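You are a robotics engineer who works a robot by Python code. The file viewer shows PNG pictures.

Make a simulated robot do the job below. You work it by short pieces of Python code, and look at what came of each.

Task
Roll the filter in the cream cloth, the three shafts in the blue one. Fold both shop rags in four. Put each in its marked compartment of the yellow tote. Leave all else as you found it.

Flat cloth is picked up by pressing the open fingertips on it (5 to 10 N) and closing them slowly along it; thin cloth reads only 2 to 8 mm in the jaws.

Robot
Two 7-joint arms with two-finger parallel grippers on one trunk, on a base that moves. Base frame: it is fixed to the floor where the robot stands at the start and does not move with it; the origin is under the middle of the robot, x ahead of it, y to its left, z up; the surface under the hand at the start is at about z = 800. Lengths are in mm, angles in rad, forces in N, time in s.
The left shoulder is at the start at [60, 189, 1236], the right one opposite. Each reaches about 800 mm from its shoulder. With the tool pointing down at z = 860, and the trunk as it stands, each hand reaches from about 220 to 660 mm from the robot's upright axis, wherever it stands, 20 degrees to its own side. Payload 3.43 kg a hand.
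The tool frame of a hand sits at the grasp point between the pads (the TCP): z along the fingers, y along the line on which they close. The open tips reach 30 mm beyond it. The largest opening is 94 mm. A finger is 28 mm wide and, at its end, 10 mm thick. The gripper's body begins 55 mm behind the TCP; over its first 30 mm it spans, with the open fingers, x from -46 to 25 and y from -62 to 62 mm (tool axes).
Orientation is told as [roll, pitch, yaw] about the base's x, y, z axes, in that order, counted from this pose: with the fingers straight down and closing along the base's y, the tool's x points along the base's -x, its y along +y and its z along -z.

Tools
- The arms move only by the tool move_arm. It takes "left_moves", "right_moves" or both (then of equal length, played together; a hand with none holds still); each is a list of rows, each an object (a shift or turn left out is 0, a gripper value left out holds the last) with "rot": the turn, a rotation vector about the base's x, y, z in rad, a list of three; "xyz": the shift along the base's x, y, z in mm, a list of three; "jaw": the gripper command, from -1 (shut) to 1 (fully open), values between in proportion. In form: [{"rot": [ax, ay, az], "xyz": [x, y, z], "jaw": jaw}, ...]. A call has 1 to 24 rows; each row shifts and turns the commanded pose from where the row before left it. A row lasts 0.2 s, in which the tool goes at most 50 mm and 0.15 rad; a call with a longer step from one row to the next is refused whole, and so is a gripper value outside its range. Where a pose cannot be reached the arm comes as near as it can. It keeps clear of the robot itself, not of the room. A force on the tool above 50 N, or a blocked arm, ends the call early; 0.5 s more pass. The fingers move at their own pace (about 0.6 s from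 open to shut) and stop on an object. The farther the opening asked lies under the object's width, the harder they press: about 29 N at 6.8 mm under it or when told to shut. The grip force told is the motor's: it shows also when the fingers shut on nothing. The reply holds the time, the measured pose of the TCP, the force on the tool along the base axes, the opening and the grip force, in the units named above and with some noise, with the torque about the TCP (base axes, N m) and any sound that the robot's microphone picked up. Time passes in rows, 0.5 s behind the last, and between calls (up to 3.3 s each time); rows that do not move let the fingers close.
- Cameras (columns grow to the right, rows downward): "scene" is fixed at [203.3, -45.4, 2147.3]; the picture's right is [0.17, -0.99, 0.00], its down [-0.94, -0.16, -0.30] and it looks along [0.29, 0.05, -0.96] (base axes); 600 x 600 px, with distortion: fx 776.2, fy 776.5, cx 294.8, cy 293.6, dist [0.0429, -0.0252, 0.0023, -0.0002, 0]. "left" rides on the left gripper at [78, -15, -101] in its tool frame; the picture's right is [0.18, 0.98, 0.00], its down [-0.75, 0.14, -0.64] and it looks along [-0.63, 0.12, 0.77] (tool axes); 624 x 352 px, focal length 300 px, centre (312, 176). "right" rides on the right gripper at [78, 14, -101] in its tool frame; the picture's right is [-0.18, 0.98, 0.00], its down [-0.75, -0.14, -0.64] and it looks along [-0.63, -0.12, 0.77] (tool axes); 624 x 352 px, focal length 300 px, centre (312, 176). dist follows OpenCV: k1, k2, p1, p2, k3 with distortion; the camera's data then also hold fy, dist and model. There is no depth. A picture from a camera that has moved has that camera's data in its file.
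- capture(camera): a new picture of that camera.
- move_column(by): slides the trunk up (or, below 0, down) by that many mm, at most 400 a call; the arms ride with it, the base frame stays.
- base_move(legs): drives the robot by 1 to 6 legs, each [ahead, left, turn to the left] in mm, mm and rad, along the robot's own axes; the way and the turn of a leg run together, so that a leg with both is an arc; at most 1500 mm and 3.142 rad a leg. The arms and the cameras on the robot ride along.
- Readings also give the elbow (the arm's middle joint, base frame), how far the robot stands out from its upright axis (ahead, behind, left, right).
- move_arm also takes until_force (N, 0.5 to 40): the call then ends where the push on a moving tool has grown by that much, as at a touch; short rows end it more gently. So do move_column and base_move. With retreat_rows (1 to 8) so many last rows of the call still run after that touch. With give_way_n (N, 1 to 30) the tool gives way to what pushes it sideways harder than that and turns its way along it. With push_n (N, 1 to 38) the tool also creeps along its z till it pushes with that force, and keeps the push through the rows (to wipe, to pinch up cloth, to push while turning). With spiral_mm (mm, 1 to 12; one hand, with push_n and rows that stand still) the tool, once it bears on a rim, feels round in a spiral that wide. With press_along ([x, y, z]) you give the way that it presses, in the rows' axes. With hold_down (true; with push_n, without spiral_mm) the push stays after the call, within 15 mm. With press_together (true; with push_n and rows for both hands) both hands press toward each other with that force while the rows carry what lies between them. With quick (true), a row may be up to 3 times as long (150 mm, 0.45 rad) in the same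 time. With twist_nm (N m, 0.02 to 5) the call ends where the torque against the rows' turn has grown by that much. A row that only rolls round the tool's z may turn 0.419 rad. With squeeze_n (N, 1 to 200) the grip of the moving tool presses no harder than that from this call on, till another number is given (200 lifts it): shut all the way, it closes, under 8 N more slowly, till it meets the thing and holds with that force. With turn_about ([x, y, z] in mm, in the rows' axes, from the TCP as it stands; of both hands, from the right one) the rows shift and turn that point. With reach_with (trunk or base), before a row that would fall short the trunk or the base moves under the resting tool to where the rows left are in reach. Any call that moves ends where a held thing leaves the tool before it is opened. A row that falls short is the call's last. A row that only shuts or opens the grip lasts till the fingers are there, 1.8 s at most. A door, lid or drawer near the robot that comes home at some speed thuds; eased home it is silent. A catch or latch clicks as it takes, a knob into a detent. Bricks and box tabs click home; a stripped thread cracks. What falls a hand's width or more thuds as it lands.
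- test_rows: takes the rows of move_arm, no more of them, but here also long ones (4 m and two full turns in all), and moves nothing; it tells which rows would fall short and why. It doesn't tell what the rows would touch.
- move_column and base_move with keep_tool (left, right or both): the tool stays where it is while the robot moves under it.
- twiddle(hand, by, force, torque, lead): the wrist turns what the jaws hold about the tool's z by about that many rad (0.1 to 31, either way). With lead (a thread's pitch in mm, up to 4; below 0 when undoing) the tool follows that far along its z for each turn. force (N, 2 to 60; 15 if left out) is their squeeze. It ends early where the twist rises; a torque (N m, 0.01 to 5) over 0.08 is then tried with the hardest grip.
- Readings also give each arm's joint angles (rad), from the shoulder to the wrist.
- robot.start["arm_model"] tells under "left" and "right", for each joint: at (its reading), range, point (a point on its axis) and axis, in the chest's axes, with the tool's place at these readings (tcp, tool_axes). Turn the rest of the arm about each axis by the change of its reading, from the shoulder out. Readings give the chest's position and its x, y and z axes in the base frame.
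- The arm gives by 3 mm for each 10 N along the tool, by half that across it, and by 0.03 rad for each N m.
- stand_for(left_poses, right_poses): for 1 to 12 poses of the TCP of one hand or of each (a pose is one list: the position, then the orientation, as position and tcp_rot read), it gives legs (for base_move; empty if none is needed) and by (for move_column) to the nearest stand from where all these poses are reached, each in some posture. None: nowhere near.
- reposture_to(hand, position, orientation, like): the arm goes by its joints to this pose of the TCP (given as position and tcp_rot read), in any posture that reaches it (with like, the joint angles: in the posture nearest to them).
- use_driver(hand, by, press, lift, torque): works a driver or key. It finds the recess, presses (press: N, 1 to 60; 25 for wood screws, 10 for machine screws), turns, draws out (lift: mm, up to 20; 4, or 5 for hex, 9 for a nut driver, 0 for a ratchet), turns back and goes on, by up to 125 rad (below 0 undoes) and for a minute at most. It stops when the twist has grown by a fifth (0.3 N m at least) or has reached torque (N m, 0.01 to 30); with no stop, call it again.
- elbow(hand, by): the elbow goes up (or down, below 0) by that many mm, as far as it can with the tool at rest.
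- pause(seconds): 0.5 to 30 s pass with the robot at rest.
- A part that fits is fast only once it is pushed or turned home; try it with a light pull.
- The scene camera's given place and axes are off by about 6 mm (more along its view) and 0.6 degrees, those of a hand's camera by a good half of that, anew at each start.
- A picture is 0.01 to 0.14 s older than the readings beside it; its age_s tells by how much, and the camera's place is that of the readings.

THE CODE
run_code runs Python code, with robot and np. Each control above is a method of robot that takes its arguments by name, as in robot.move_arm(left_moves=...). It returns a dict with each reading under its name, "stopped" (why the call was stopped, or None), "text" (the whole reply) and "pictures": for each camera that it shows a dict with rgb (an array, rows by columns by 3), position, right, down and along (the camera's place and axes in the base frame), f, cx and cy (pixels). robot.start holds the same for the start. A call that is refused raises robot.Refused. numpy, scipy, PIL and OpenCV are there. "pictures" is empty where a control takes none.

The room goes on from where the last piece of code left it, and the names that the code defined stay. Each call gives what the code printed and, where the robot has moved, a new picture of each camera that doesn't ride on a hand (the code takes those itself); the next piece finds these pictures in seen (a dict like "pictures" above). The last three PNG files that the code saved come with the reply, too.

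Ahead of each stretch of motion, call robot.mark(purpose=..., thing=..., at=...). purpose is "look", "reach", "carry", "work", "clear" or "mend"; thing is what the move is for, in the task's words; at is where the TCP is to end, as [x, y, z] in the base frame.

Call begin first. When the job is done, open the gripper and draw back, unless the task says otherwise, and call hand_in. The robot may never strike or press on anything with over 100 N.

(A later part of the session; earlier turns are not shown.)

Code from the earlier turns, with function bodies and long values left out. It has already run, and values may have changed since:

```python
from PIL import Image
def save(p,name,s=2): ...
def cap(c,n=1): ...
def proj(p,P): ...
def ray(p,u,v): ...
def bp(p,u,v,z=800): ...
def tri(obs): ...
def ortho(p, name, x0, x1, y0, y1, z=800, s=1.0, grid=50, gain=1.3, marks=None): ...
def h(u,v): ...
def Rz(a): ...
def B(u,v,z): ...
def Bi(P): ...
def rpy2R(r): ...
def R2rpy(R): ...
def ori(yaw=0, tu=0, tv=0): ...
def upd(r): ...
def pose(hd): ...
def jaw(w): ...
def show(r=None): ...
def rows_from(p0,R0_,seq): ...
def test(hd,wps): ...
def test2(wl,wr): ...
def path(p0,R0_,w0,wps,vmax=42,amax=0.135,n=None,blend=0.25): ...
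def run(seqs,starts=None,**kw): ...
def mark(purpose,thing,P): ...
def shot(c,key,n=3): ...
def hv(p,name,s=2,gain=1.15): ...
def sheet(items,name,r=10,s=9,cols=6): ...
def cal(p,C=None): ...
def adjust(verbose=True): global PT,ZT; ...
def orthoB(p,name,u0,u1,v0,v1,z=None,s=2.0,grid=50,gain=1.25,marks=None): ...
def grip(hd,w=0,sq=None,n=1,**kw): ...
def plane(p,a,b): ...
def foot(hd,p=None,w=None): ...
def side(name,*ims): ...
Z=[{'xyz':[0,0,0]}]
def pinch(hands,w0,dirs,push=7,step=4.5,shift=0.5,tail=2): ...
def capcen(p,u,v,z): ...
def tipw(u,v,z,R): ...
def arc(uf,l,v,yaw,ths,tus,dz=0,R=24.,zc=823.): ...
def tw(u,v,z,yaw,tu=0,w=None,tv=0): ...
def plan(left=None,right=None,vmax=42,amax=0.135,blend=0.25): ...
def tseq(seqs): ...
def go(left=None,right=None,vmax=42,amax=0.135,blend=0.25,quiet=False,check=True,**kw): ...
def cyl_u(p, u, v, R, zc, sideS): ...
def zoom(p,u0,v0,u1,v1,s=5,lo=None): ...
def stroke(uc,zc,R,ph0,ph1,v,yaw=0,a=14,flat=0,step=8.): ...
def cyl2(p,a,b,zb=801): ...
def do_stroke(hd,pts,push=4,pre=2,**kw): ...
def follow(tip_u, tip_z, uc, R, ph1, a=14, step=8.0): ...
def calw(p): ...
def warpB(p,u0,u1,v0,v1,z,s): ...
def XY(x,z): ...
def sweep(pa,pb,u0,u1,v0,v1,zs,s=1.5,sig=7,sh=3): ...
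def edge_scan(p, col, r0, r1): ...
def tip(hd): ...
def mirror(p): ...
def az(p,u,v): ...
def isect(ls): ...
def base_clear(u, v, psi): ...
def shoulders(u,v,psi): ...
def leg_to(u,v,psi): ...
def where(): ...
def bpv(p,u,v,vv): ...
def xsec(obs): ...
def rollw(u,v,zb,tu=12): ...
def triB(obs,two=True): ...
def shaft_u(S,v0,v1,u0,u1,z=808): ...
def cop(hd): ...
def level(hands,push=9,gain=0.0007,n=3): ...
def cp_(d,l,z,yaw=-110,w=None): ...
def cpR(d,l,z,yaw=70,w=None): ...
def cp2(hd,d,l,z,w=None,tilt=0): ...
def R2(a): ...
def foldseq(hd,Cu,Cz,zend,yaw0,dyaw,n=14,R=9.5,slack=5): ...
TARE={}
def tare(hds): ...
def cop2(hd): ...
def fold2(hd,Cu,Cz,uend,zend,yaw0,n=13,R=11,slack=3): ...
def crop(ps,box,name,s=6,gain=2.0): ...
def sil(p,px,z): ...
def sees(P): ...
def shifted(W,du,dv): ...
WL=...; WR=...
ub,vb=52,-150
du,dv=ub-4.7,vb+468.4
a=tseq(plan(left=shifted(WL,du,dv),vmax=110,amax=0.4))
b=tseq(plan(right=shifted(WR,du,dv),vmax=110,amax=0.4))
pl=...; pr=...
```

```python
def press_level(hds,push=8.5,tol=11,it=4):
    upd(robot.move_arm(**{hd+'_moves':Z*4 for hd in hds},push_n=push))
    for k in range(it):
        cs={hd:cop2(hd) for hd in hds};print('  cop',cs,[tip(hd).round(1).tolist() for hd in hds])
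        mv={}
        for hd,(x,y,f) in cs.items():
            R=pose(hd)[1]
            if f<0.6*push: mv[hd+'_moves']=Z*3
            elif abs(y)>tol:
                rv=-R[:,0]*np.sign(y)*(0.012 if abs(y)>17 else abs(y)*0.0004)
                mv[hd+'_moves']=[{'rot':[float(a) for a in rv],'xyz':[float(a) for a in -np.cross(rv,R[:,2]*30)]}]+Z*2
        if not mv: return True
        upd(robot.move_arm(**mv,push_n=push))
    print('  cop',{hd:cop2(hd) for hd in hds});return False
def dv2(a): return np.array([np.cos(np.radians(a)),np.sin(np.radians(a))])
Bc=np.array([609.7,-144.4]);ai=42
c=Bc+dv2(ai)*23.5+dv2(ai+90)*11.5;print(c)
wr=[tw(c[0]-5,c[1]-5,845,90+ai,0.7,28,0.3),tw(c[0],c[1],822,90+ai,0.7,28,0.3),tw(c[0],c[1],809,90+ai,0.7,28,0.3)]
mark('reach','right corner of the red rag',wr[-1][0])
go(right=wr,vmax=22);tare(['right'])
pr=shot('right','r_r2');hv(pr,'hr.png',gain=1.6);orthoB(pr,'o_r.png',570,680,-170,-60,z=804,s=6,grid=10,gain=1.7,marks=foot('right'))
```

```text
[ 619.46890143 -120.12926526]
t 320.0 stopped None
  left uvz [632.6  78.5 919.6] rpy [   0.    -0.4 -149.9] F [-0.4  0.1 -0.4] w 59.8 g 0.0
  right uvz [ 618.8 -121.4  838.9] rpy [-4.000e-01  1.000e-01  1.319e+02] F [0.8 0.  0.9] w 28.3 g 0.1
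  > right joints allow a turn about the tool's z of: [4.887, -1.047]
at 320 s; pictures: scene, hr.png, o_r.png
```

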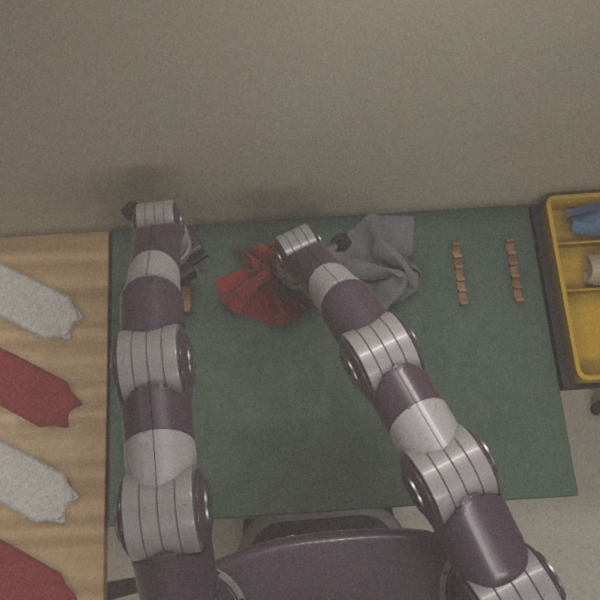

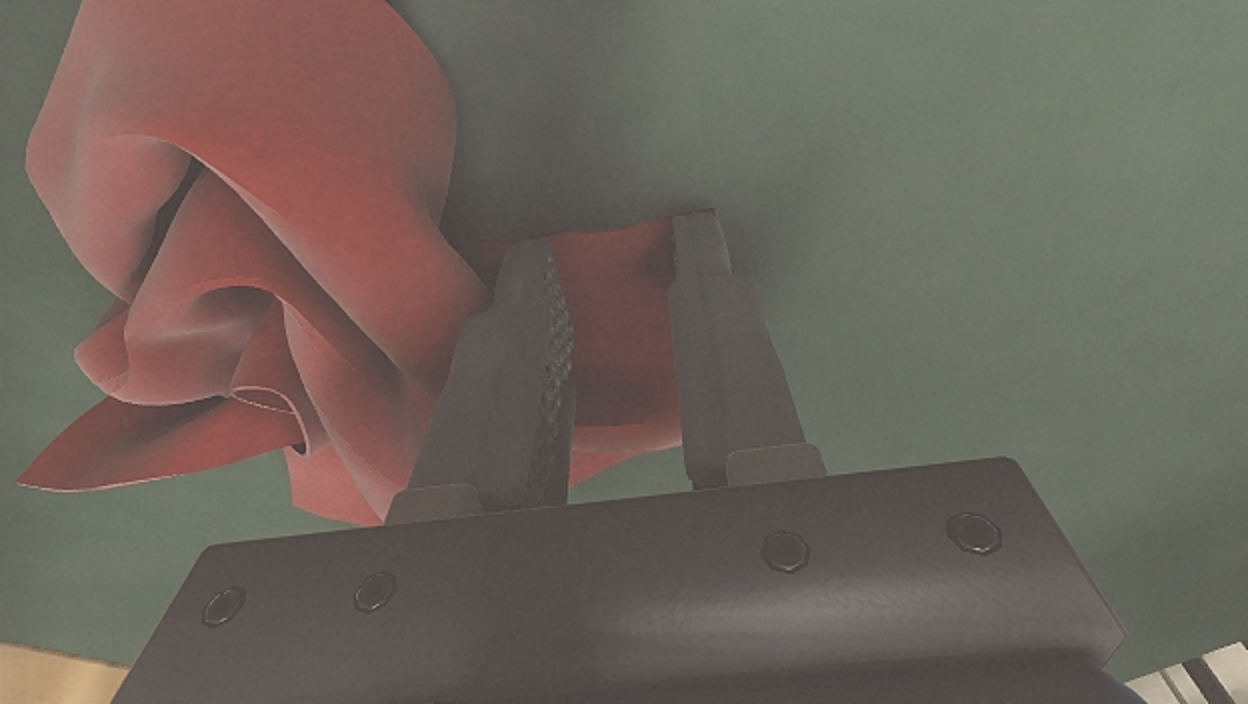

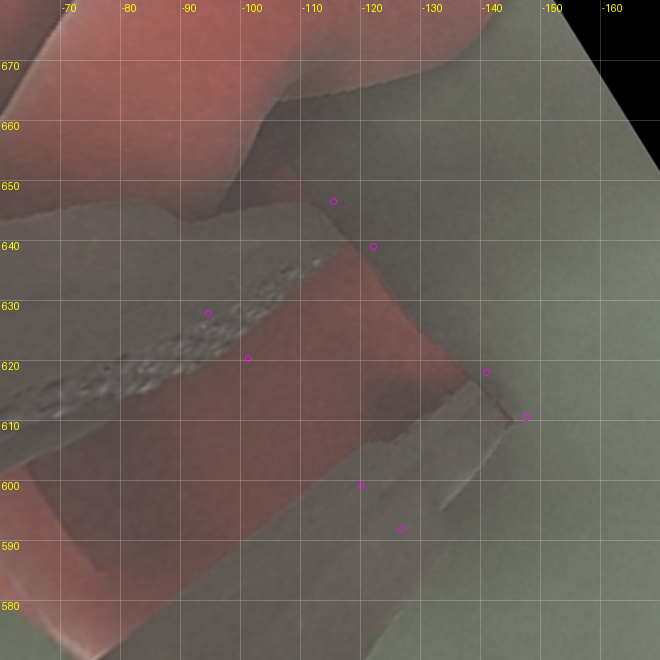

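```python
upd(robot.move_arm(right_moves=[{'xyz':[0,0,-3.5]}]))
ok=press_level(['right'])
if ok:
    mark('work','pinch the right corner of the red rag',pose('right')[0]+B(*dv2(ai),0)*12)
    pinch(['right'],28,{'right':B(*dv2(ai),0)},push=8.5)
pr=shot('right','r_r3');hv(pr,'hr.png',gain=1.6);print(tip('right'))
```

```text
cop {'right': (1.3, 7.2, 9.3)} [[620.0, -120.4, 803.0]]
t 323.6 stopped None
  left uvz [632.4  78.4 919.7] rpy [   0.    -0.4 -149.9] F [-0.3 -0.  -0.2] w 59.8 g 0.0
  right uvz [ 628.6 -112.2  833.2] rpy [ -0.8   0.5 132.1] F [ 0.1 -0.6  6.7] w 2.3 g 28.9
  > right joints allow a turn about the tool's z of: [4.887, -1.047]
[ 629.13743899 -112.11684424  803.20415482]
at 324 s; pictures: scene, hr.png
```

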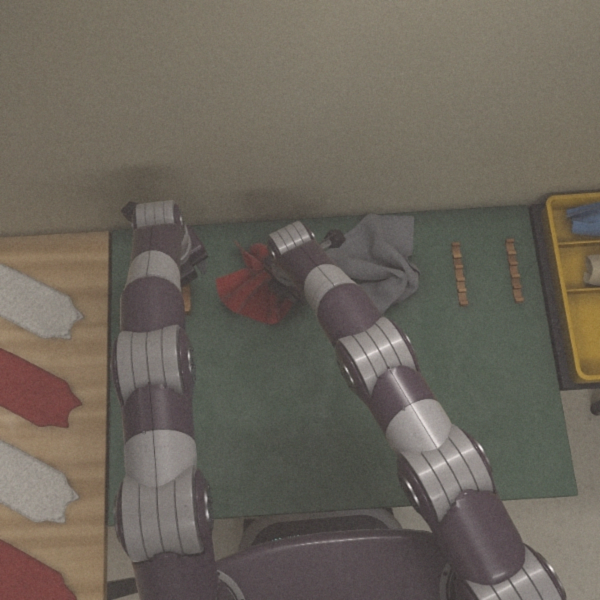

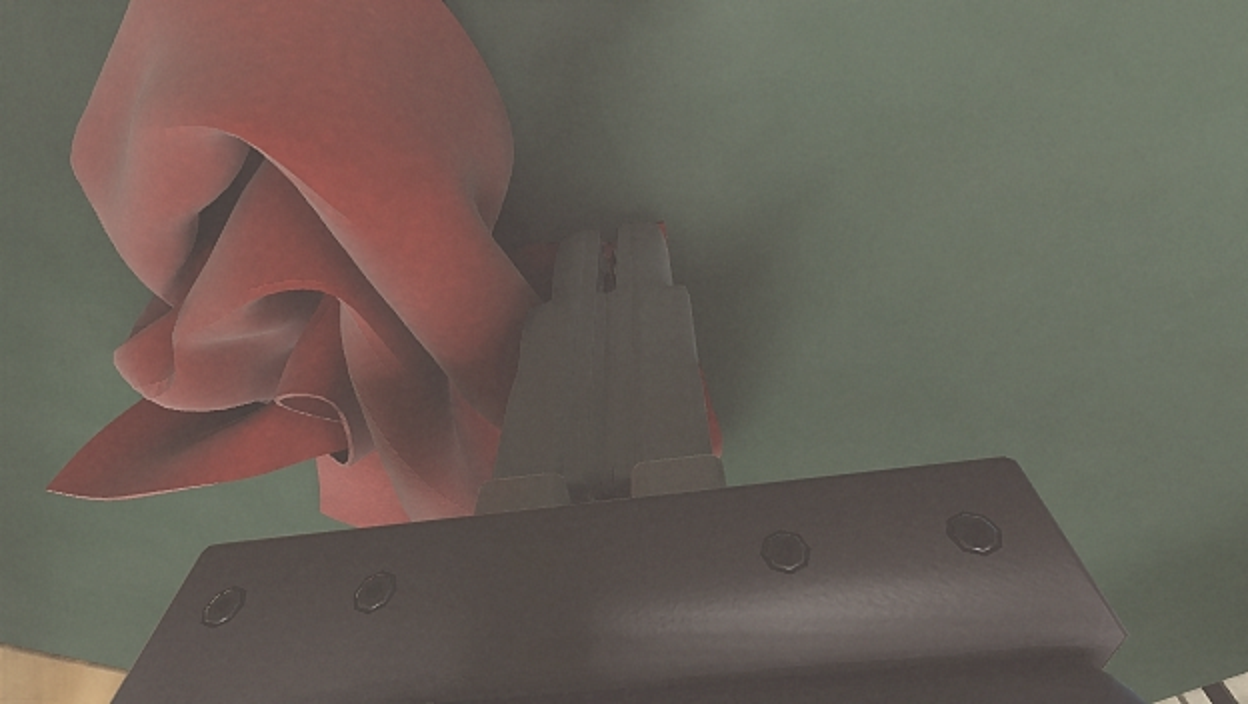

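```python
wr=[tw(624,-118,818,130),tw(590,-150,822,120),tw(558,-182,820,110)]
wl=[tw(642,28,862,-148,0,34)]
mark('reach','left corner of the red rag',wl[-1][0])
go(left=wl,right=wr,vmax=18)
pl=shot('left','l_r4');pr=shot('right','r_r4');hv(pl,'hl.png',gain=1.4);hv(pr,'hr.png',gain=1.6);print(tip('left'),tip('right'))
orthoB(pl,'o_l.png',560,720,-90,70,z=800,s=5,grid=10,gain=1.5)
```

```text
t 325.8 stopped None
  left uvz [641.9  27.9 891.6] rpy [ 1.000e-01 -1.000e-01 -1.478e+02] F [-0.4 -0.1 -0.5] w 33.0 g 0.0
  right uvz [ 556.9 -182.7  847. ] rpy [  0.   0. 110.] F [ 0.  -0.3  0.5] w 2.3 g 29.4
  > left joints allow a turn about the tool's z of: [0.349, -5.411]
  > right joints allow a turn about the tool's z of: [4.538, -1.396]
[641.86709921  27.78090977 861.60012   ] [ 556.86888478 -182.73777706  817.        ]
at 326 s; pictures: scene, hl.png, hr.png, o_l.png
```

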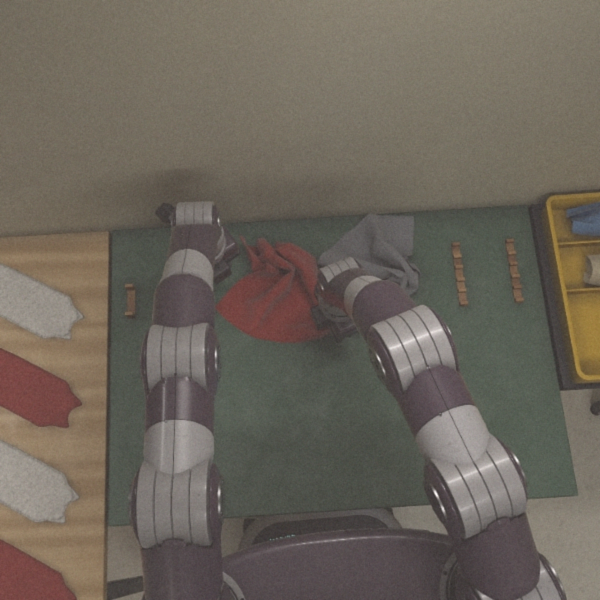

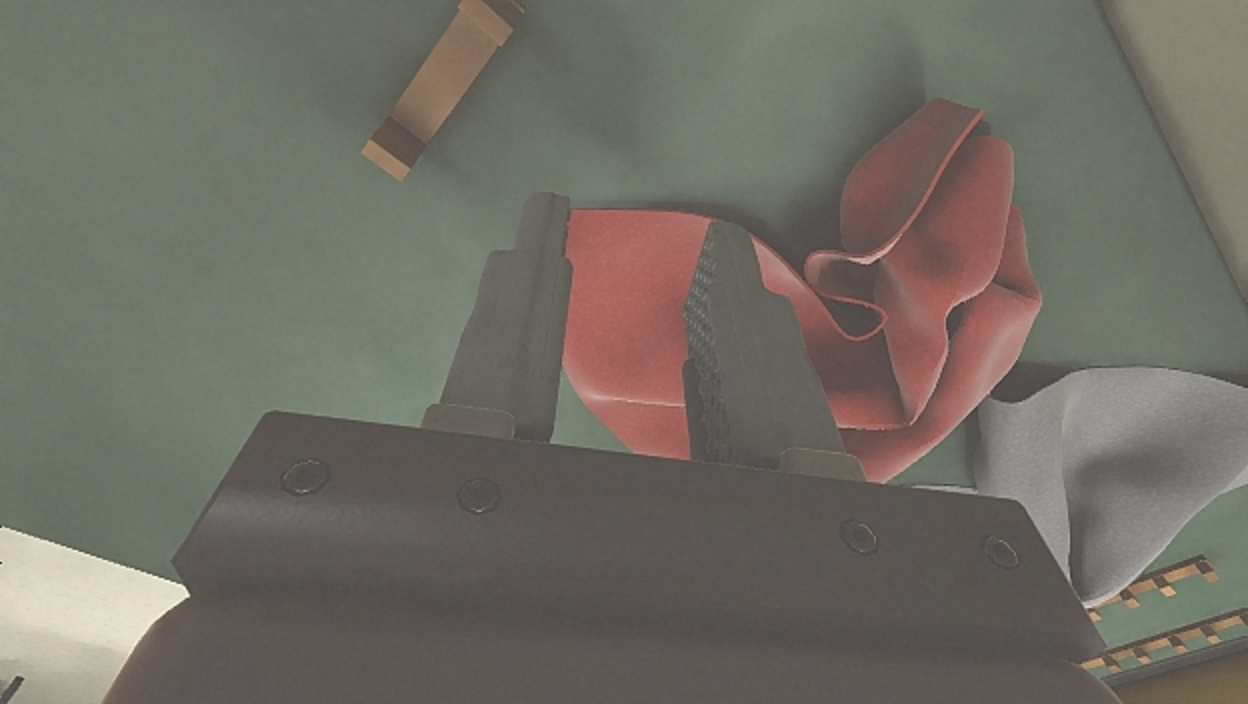

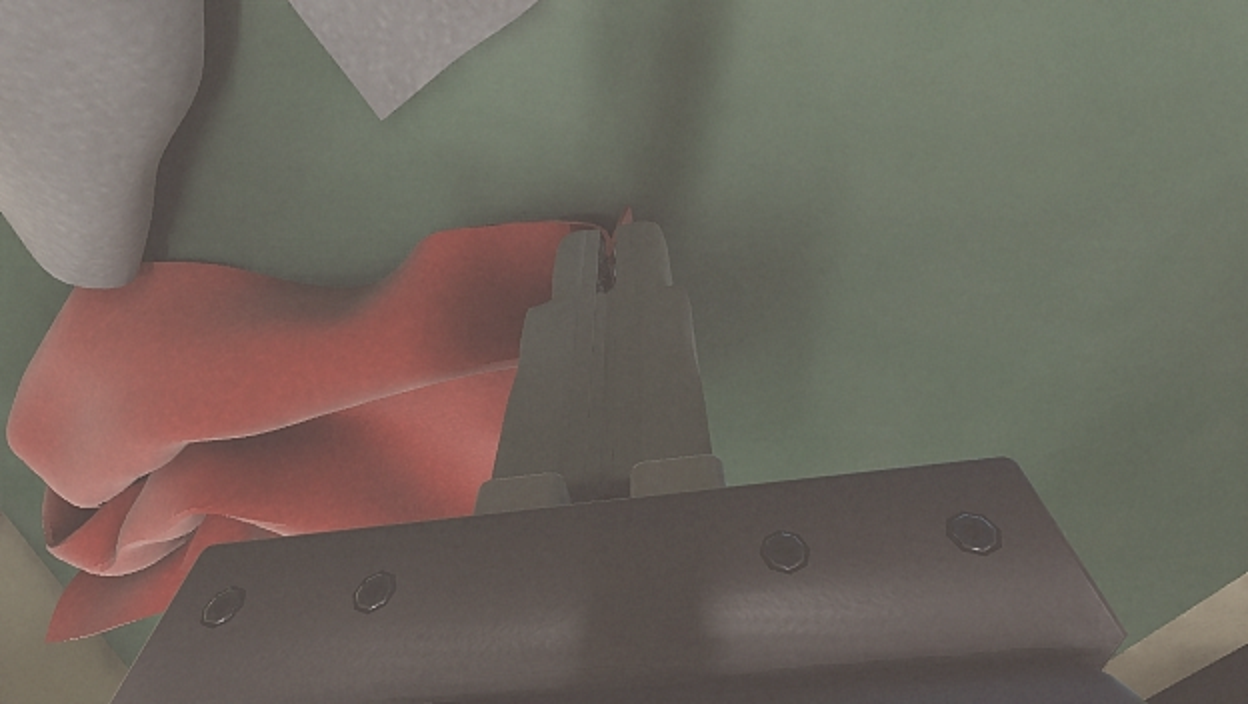

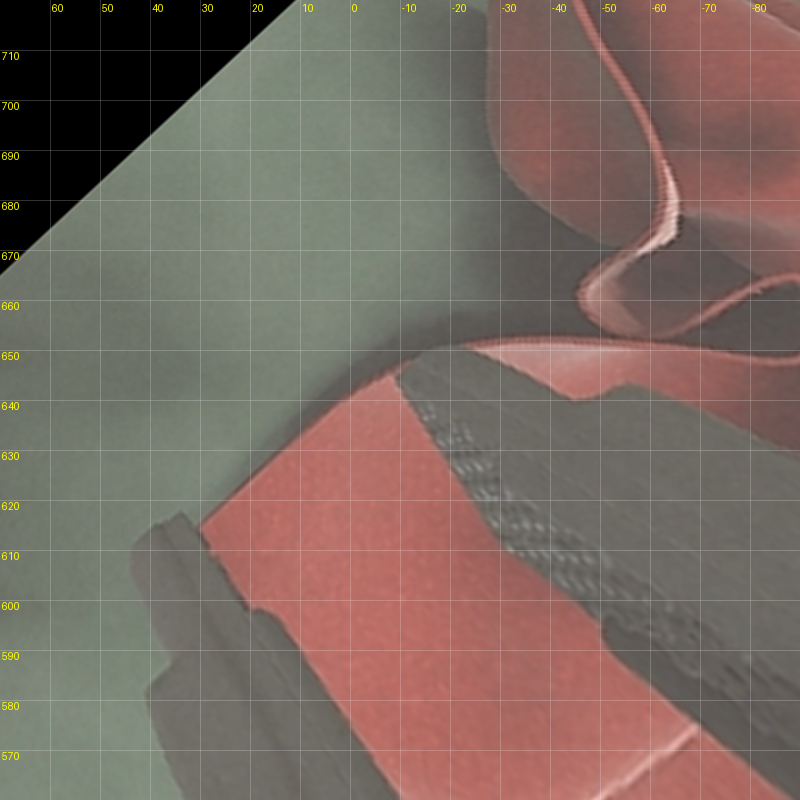

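```python
ps=shot('scene','s_r4',10)
orthoB(ps,'o_red.png',520,760,-190,60,z=802,s=4.5,grid=20,gain=1.6)
```

```text
at 326 s; pictures: o_red.png
```

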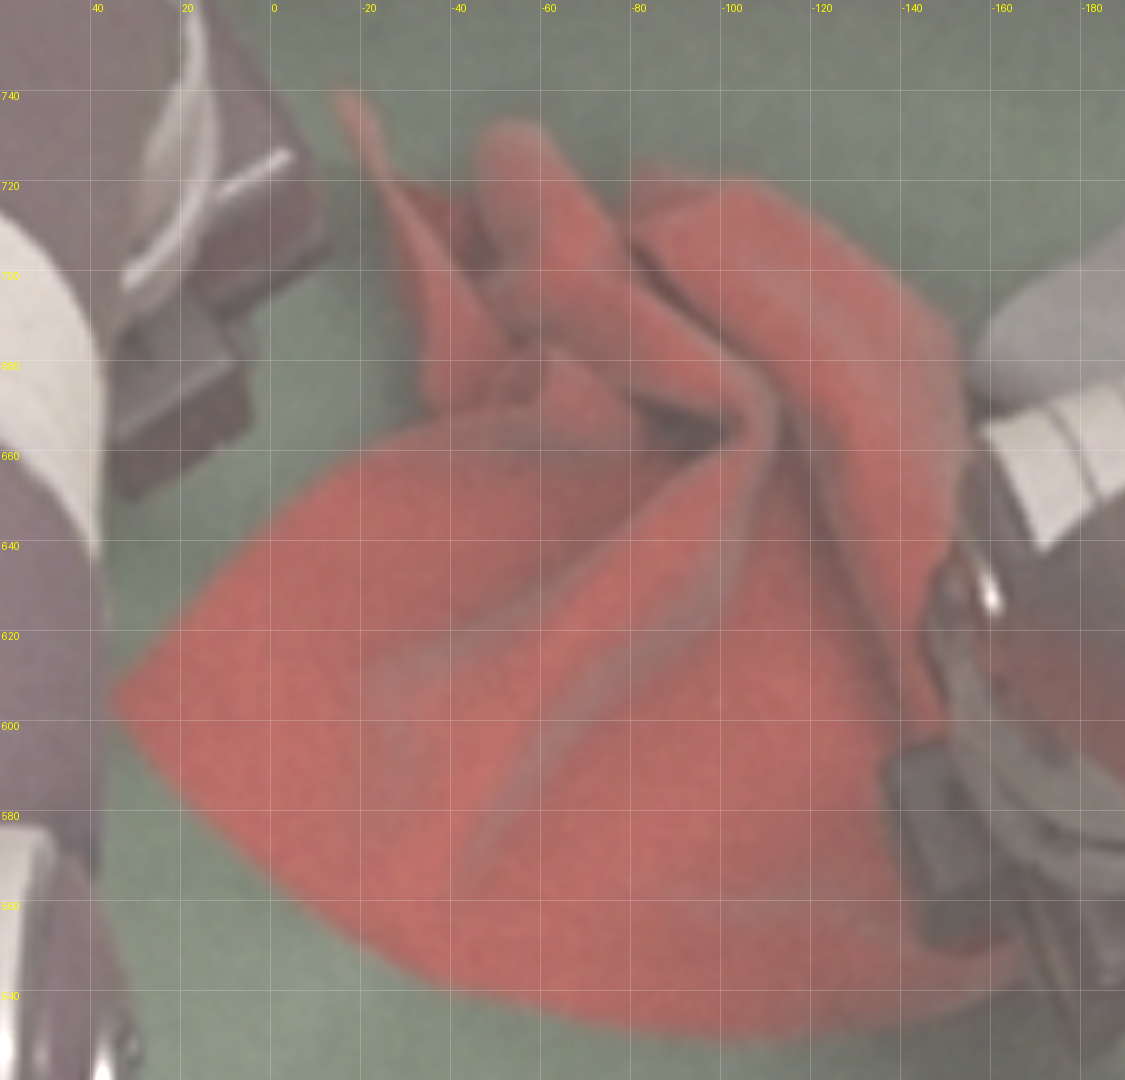

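```python
A=np.array([606,38.]);ai=-44
c=A+dv2(ai)*23.5+dv2(ai-90)*11.5
wl=[tw(c[0]+3,c[1]+2,826,-90+ai,-0.4,28),tw(c[0],c[1],812,-90+ai,-0.4,28),tw(c[0],c[1],804.5,-90+ai,-0.4,28)]
mark('reach','left corner of the red rag',wl[-1][0])
go(left=wl,vmax=20,quiet=True);tare(['left']);print(TARE['left'])
pl=shot('left','l_r5');orthoB(pl,'o_l.png',570,670,-40,60,z=800,s=6,grid=10,gain=1.5,marks=foot('left'));hv(pl,'hl.png',gain=1.4);print(tip('left'))
```

```text
(array([-0.4,  0. , -0.3]), array([ 0.  , -0.05,  0.01]))
[614.70338916  13.78675234 804.70127499]
at 327 s; pictures: scene, o_l.png, hl.png
```

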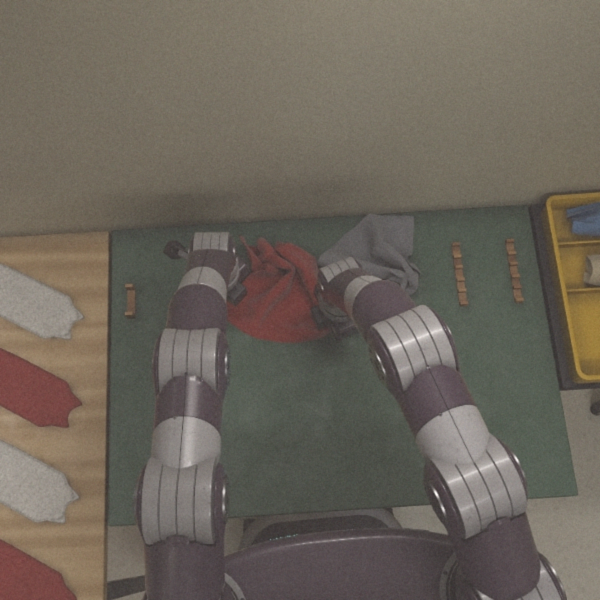

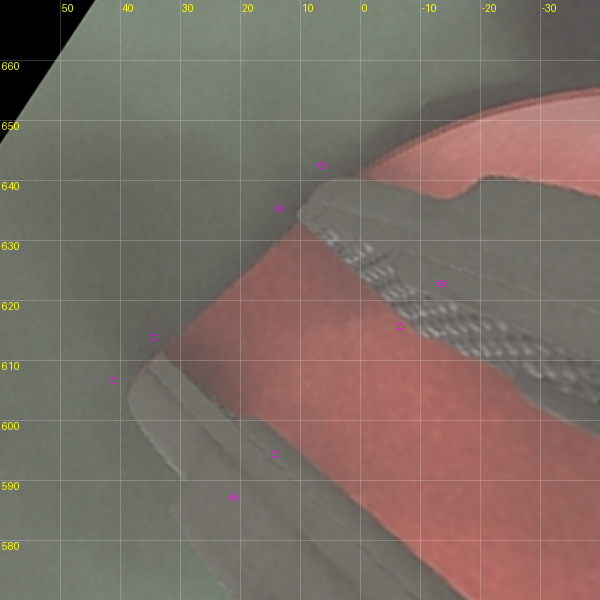

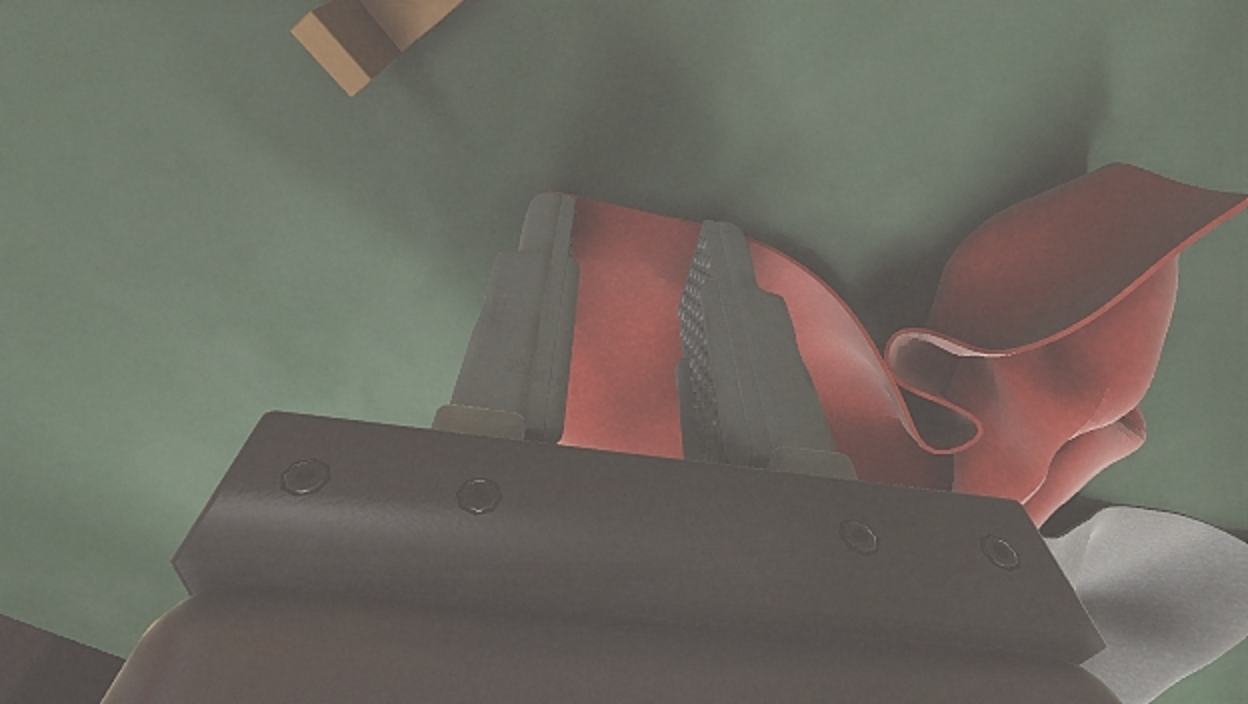

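```python
upd(robot.move_arm(left_moves=[{'xyz':[0,0,-4.5]}]))
ok=press_level(['left'])
if ok:
    mark('work','pinch the left corner of the red rag',pose('left')[0]+B(*dv2(ai),0)*12)
    pinch(['left'],28,{'left':B(*dv2(ai),0)},push=8.5)
pl=shot('left','l_r6');hv(pl,'hl.png',gain=1.4);print(tip('left'),tip('right'))
ps=shot('scene','s_r6',10)
orthoB(ps,'o_red.png',520,760,-190,60,z=802,s=4.5,grid=20,gain=1.6)
```

```text
cop {'left': (-2.8, -0.4, 8.9)} [[615.5, 13.4, 797.0]]
t 330.9 stopped None
  left uvz [624.7   4.8 826.9] rpy [  -0.6   -0.2 -134.3] F [-2.   1.4  9.4] w 2.6 g 21.9
  right uvz [ 556.5 -182.7  847.3] rpy [  0.   0. 110.] F [ 0.1 -0.2  0.4] w 2.3 g 28.9
  > left joints allow a turn about the tool's z of: [0.698, -5.236]
[624.38049242   4.98466371 796.90163498] [ 556.4565958 -182.7419957  817.3      ]
at 331 s; pictures: scene, hl.png, o_red.png
```

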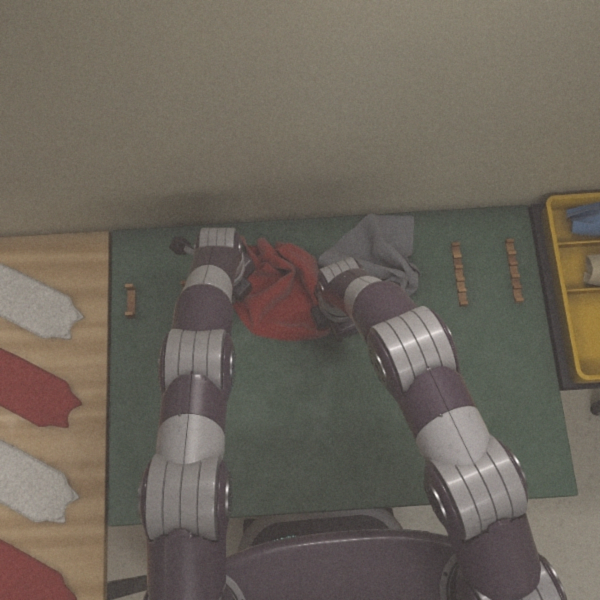

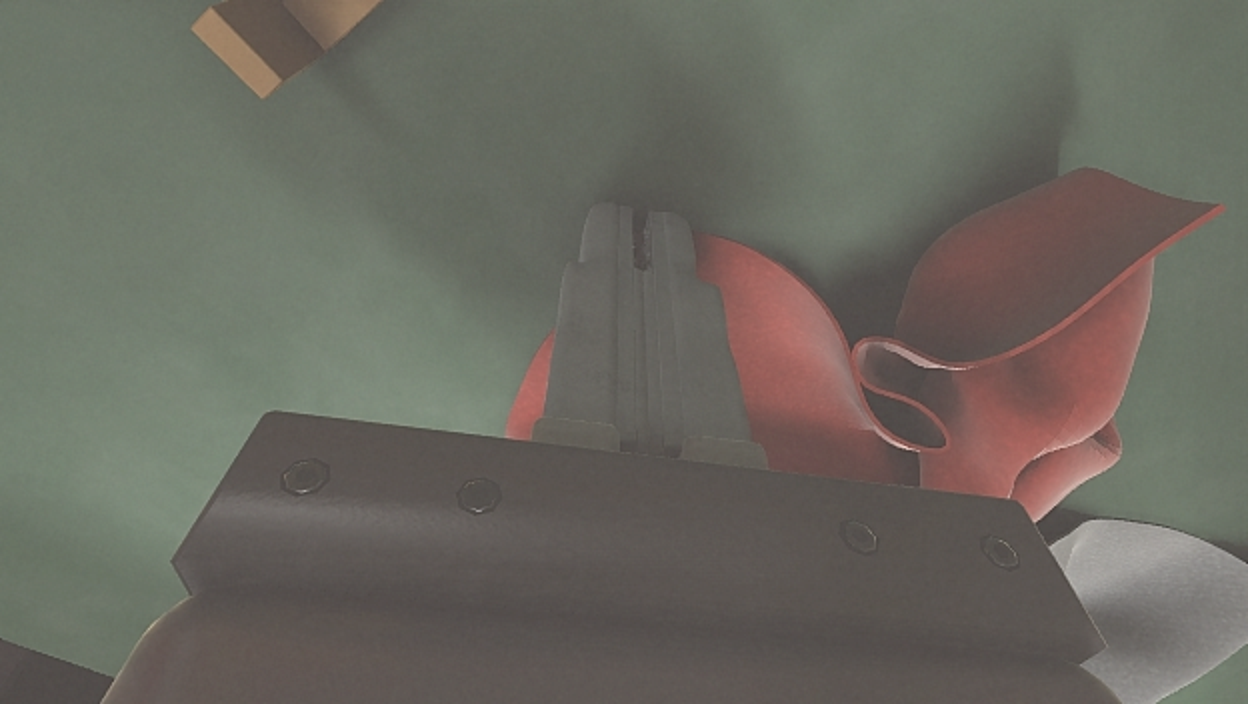

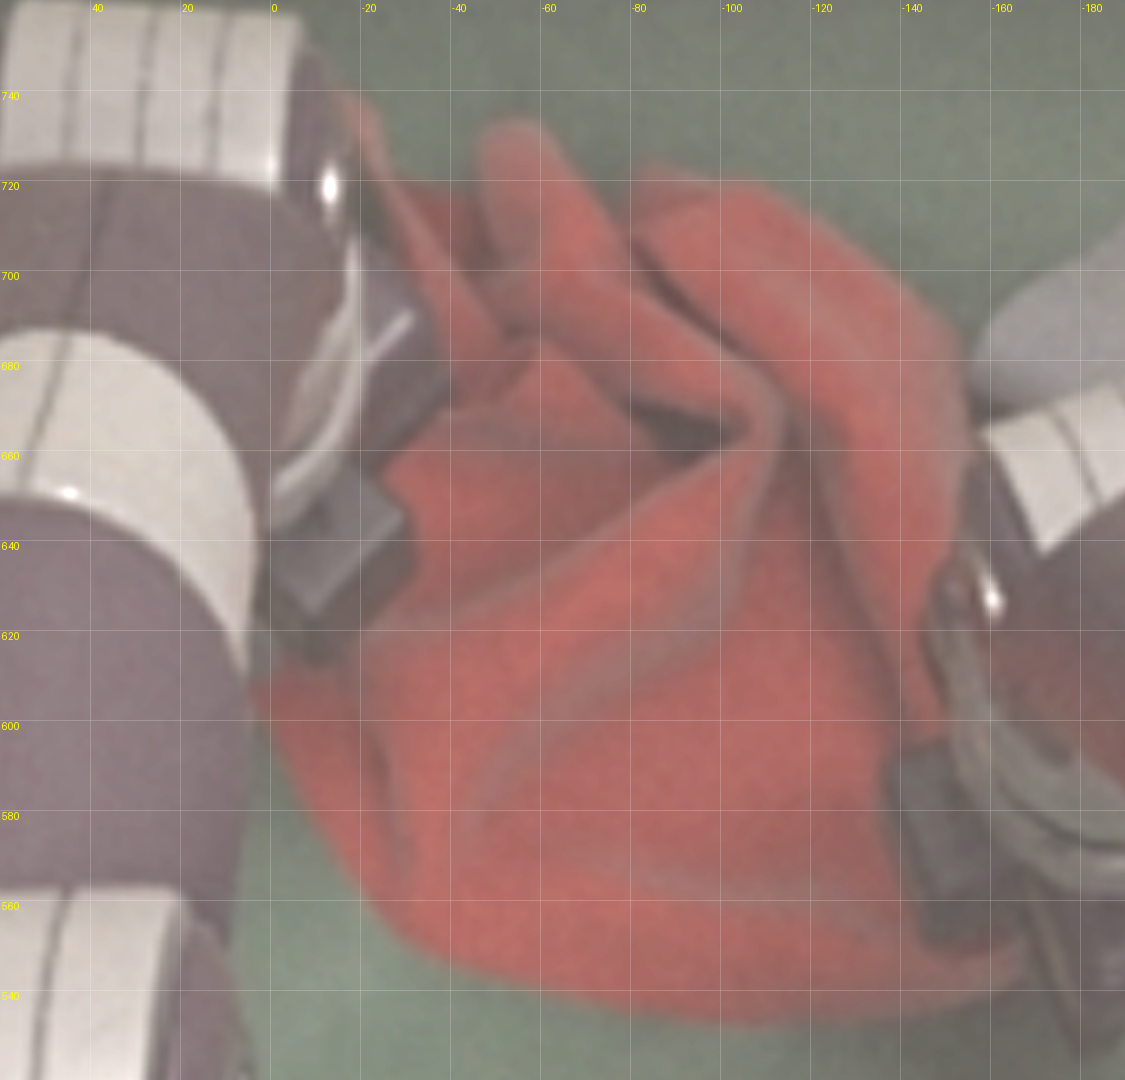

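```python
wl=[tw(618,7,822,-130),tw(598,12,865,-118),tw(540,15,955,-97),tw(445,12,1048,-90),tw(400,12,1075,-90)]
wr=[tw(557,-185,835,108),tw(552,-191,872,104),tw(525,-205,960,95),tw(452,-215,1053,90),tw(409.5,-215,1080,90)]
mark('work','lift and spread the red rag',wl[-1][0])
go(left=wl,right=wr,vmax=36)
pl=shot('left','l_r7');pr=shot('right','r_r7');hv(pl,'hl.png',gain=1.4);hv(pr,'hr.png',gain=1.6);print(tip('left'),tip('right'))
```

```text
t 334.6 stopped None
  left uvz [ 398.6   11.8 1102. ] rpy [  0.4   0.1 -90.2] F [-0.1 -0.2 -0.3] w 2.6 g 22.4
  right uvz [ 410.5 -215.7 1110. ] rpy [ 0.1 -0.4 90. ] F [ 0.3 -0.3  0.6] w 2.3 g 29.4
  > left joints allow a turn about the tool's z of: [1.571, -4.363]
  > right joints allow a turn about the tool's z of: [4.189, -1.745]
[ 398.79020433   11.87503494 1072.000795  ] [ 410.42873612 -215.48406127 1080.000795  ]
at 335 s; pictures: scene, hl.png, hr.png
```

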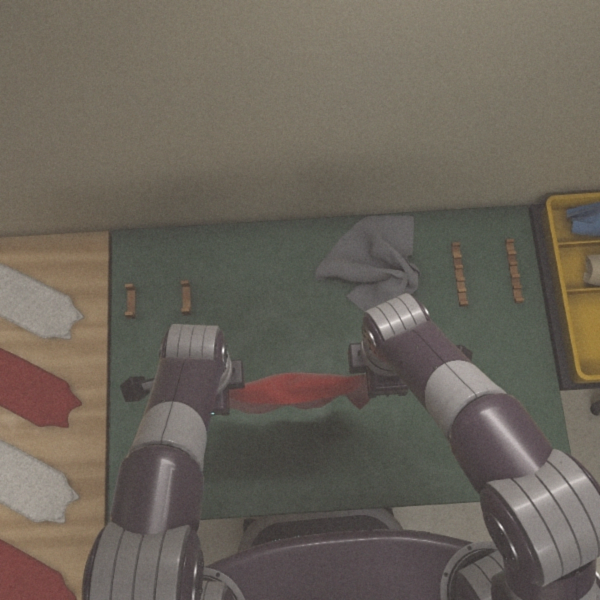

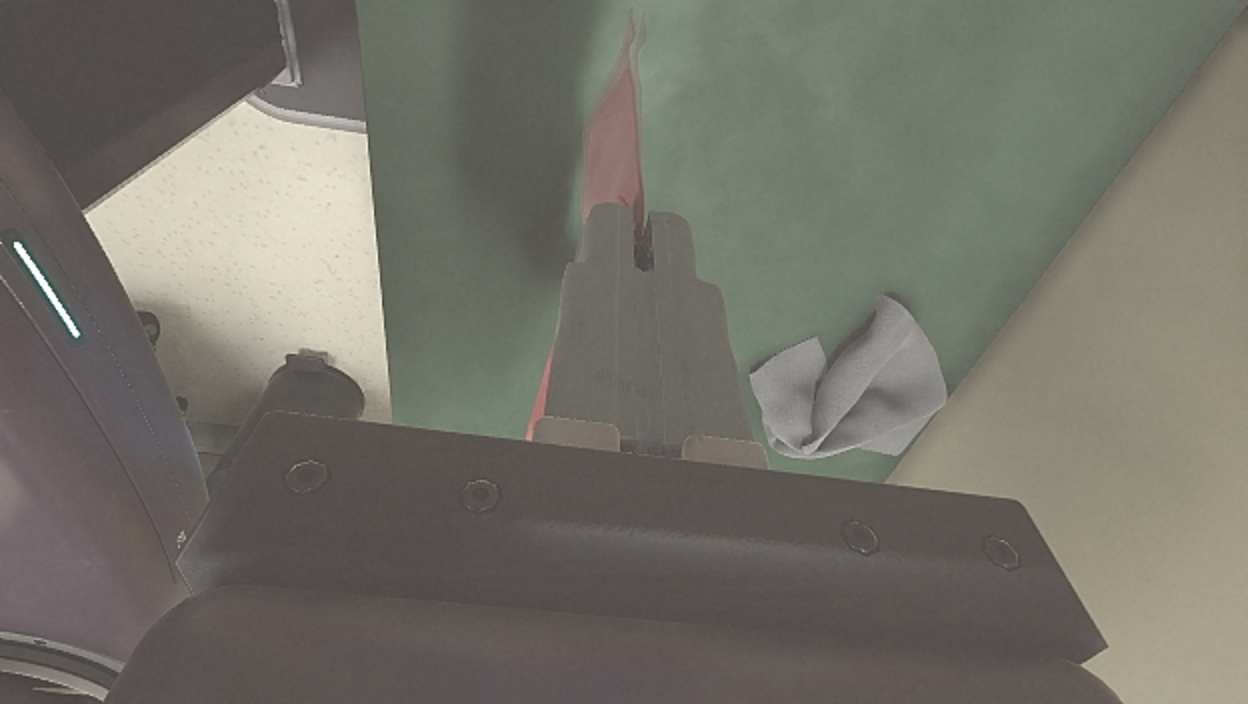

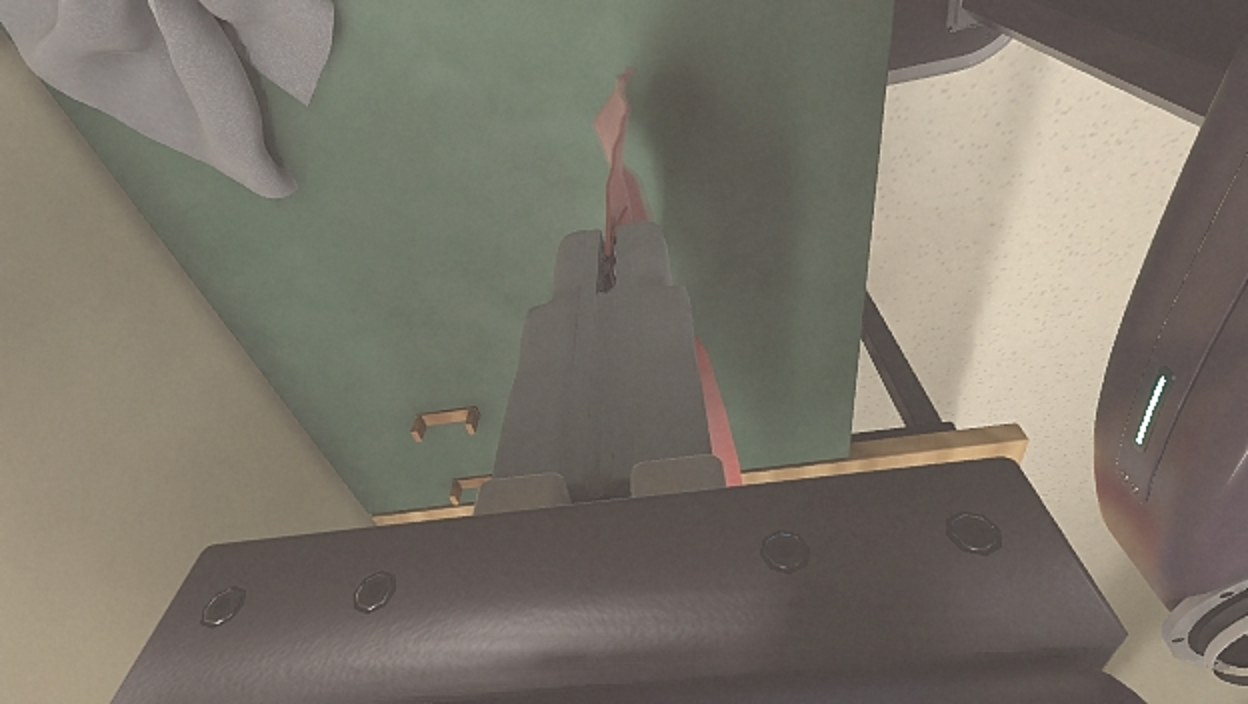

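```python
ps=shot('scene','s_r7',8);pl=shot('left','l_r7b',3);pr=shot('right','r_r7b',3)
Image.fromarray(np.clip(ps['rgb'][340:440,200:400]*1.6,0,255).astype(np.uint8)).resize((1400,700),Image.BICUBIC).save('sc.png')
crop([pl,pr],(270,0,350,140),'cr.png',7,1.6)
for z in(830,850,870,900): print(z,capcen(pl,640,20,z),capcen(pr,630,70,z))
```

```text
830 [405.2  18.4 830. ] [ 409.1 -198.9  830. ]
850 [404.   22.2 850. ] [ 408.4 -203.9  850. ]
870 [402.7  26.  870. ] [ 407.7 -208.9  870. ]
900 [400.8  31.8 900. ] [ 406.6 -216.3  900. ]
at 337 s; pictures: sc.png, cr.png
```

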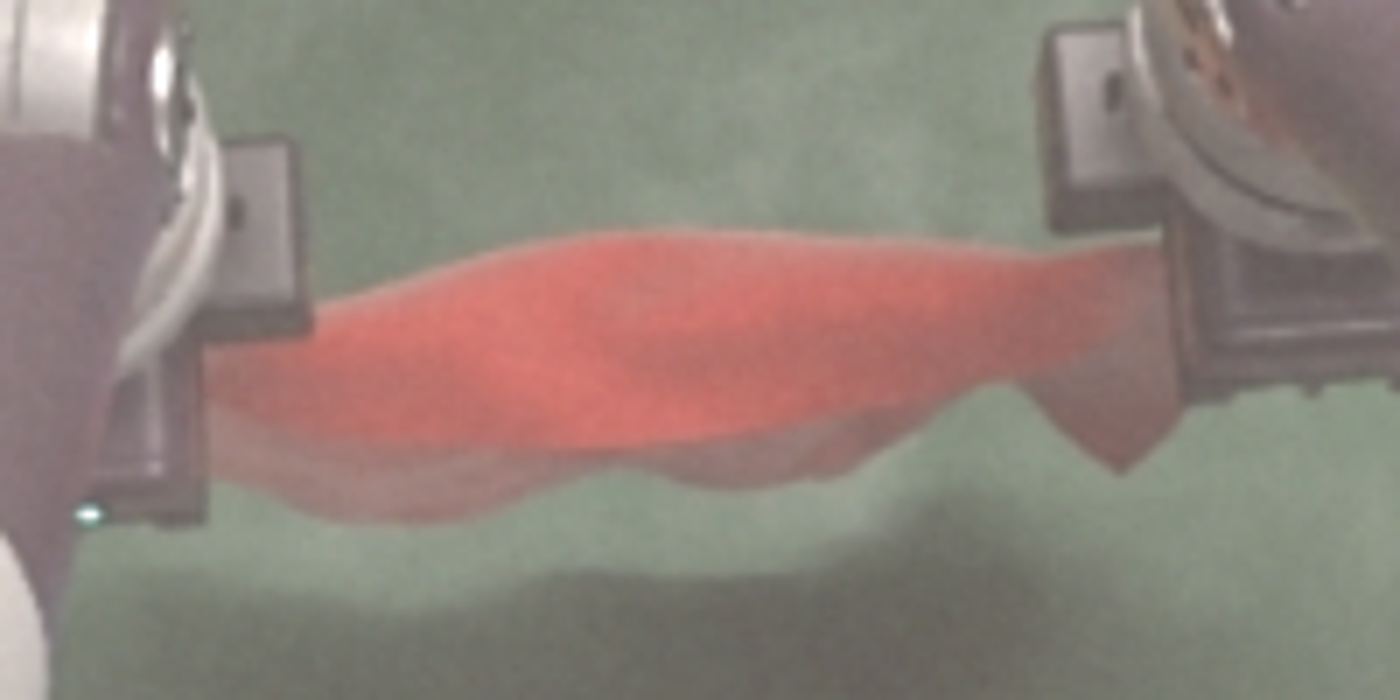

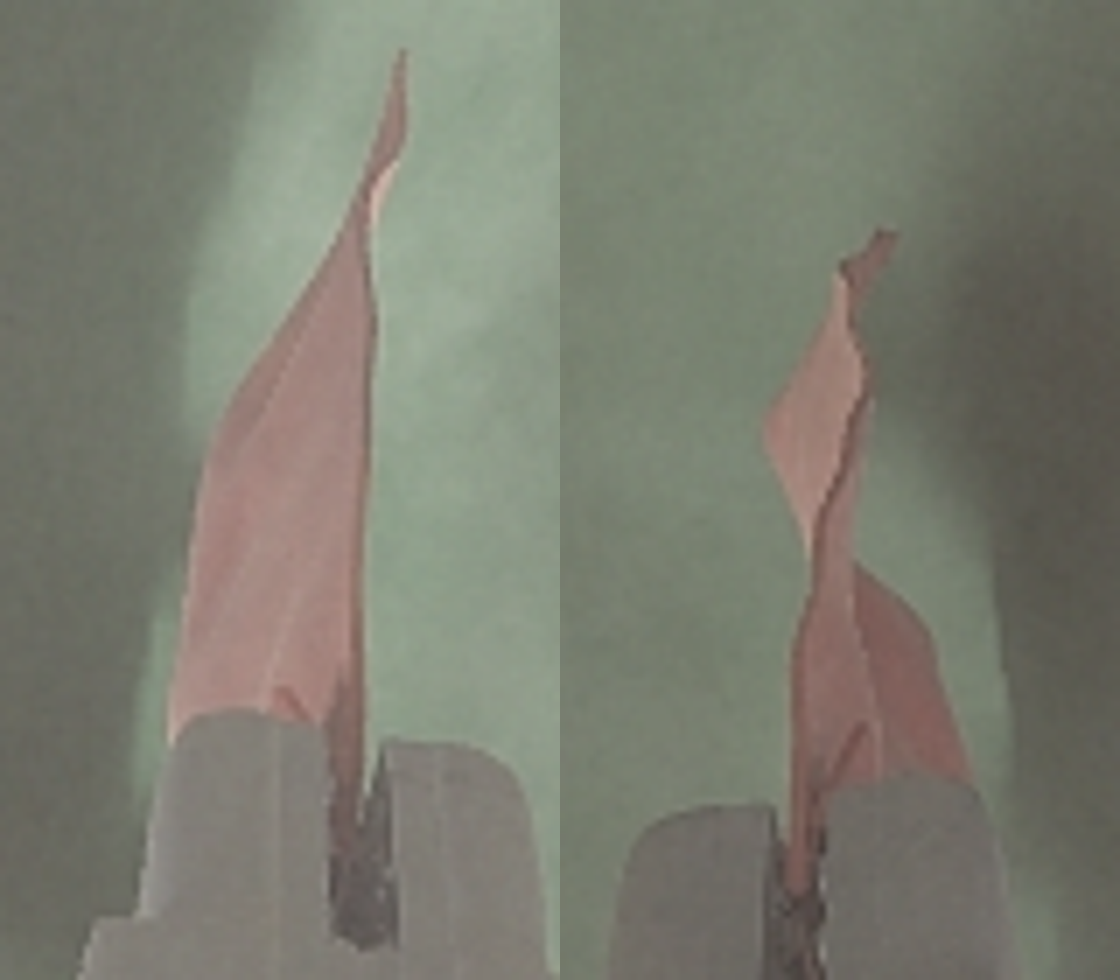

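```python
def tri2(*obs):
    A=np.zeros((3,3));b=np.zeros(3);rs=[]
    for p,x,y in obs:
        q=cal(p);d=ray(q,x,y);d=d/np.linalg.norm(d);M=np.eye(3)-np.outer(d,d);A+=M;b+=M@q['position'];rs.append((M,q['position']))
    X=np.linalg.solve(A,b);return Bi(X).round(1),[round(float(np.linalg.norm(M@(X-o))),1) for M,o in rs]
for z in(820,835,850,865): print(z,Bi(bp(cal(ps),200+1120/7-.5,340+474/7-.5,z)).round(1),Bi(bp(cal(pr),270+(897-560)/7-.5,233/7-.5,z)).round(1),Bi(bp(cal(pl),270+403/7-.5,50/7-.5,z)).round(1))
print('top edge mid',[Bi(bp(cal(ps),200+600/7,340+447/7,z)).round(1) for z in(1050,1065)], 'crest',[Bi(bp(cal(ps),200+650/7,340+232/7,z)).round(1) for z in(1060,1080)])
```

```text
820 [ 403.6 -206.7  820. ] [ 405.7 -198.   820. ] [413.4  21.  820. ]
835 [ 401.2 -205.4  835. ] [ 405.3 -201.7  835. ] [412.1  23.7 835. ]
850 [ 398.7 -204.1  850. ] [ 404.9 -205.3  850. ] [410.9  26.4 850. ]
865 [ 396.3 -202.7  865. ] [ 404.5 -209.   865. ] [409.7  29.1 865. ]
top edge mid [array([ 378.1,  -83. , 1050. ]), array([ 375.5,  -83.1, 1065. ])] crest [array([ 419.2,  -95.8, 1060. ]), array([ 415. ,  -95.7, 1080. ])]
at 337 s; pictures: none, as the robot has not moved
```

```python
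pts=[(362,1048),(352,1024),(375,1003),(440,958),(500,908),(522,888)]
wl=[tw(u,14.5,z,-90) for u,z in pts];wr=[tw(u+9.5,-217.5,z+5,90) for u,z in pts]
mark('work','lay the red rag out on the mat',wl[-1][0])
go(left=wl,right=wr,vmax=20)
pl=shot('left','l_r8');pr=shot('right','r_r8');hv(pl,'hl.png',gain=1.4);hv(pr,'hr.png',gain=1.6);print(tip('left'),tip('right'))
ps=shot('scene','s_r8',8);orthoB(ps,'o_red.png',340,600,-270,70,z=802,s=3.5,grid=20,gain=1.6)
```

```text
t 341.6 stopped None
  left uvz [522.9  14.9 917.9] rpy [ -0.2   0.  -89.7] F [-0.2 -0.3 -0.3] w 2.6 g 22.2
  right uvz [ 531.3 -216.8  922.6] rpy [ 0.1  0.2 90. ] F [ 0.5 -0.5  0.7] w 2.3 g 28.8
  > left joints allow a turn about the tool's z of: [1.396, -4.363]
  > right joints allow a turn about the tool's z of: [4.189, -1.571]
[522.7831749   14.88189165 887.90024   ] [ 531.27781585 -216.92447438  892.600195  ]
at 342 s; pictures: scene, hl.png, hr.png, o_red.png
```

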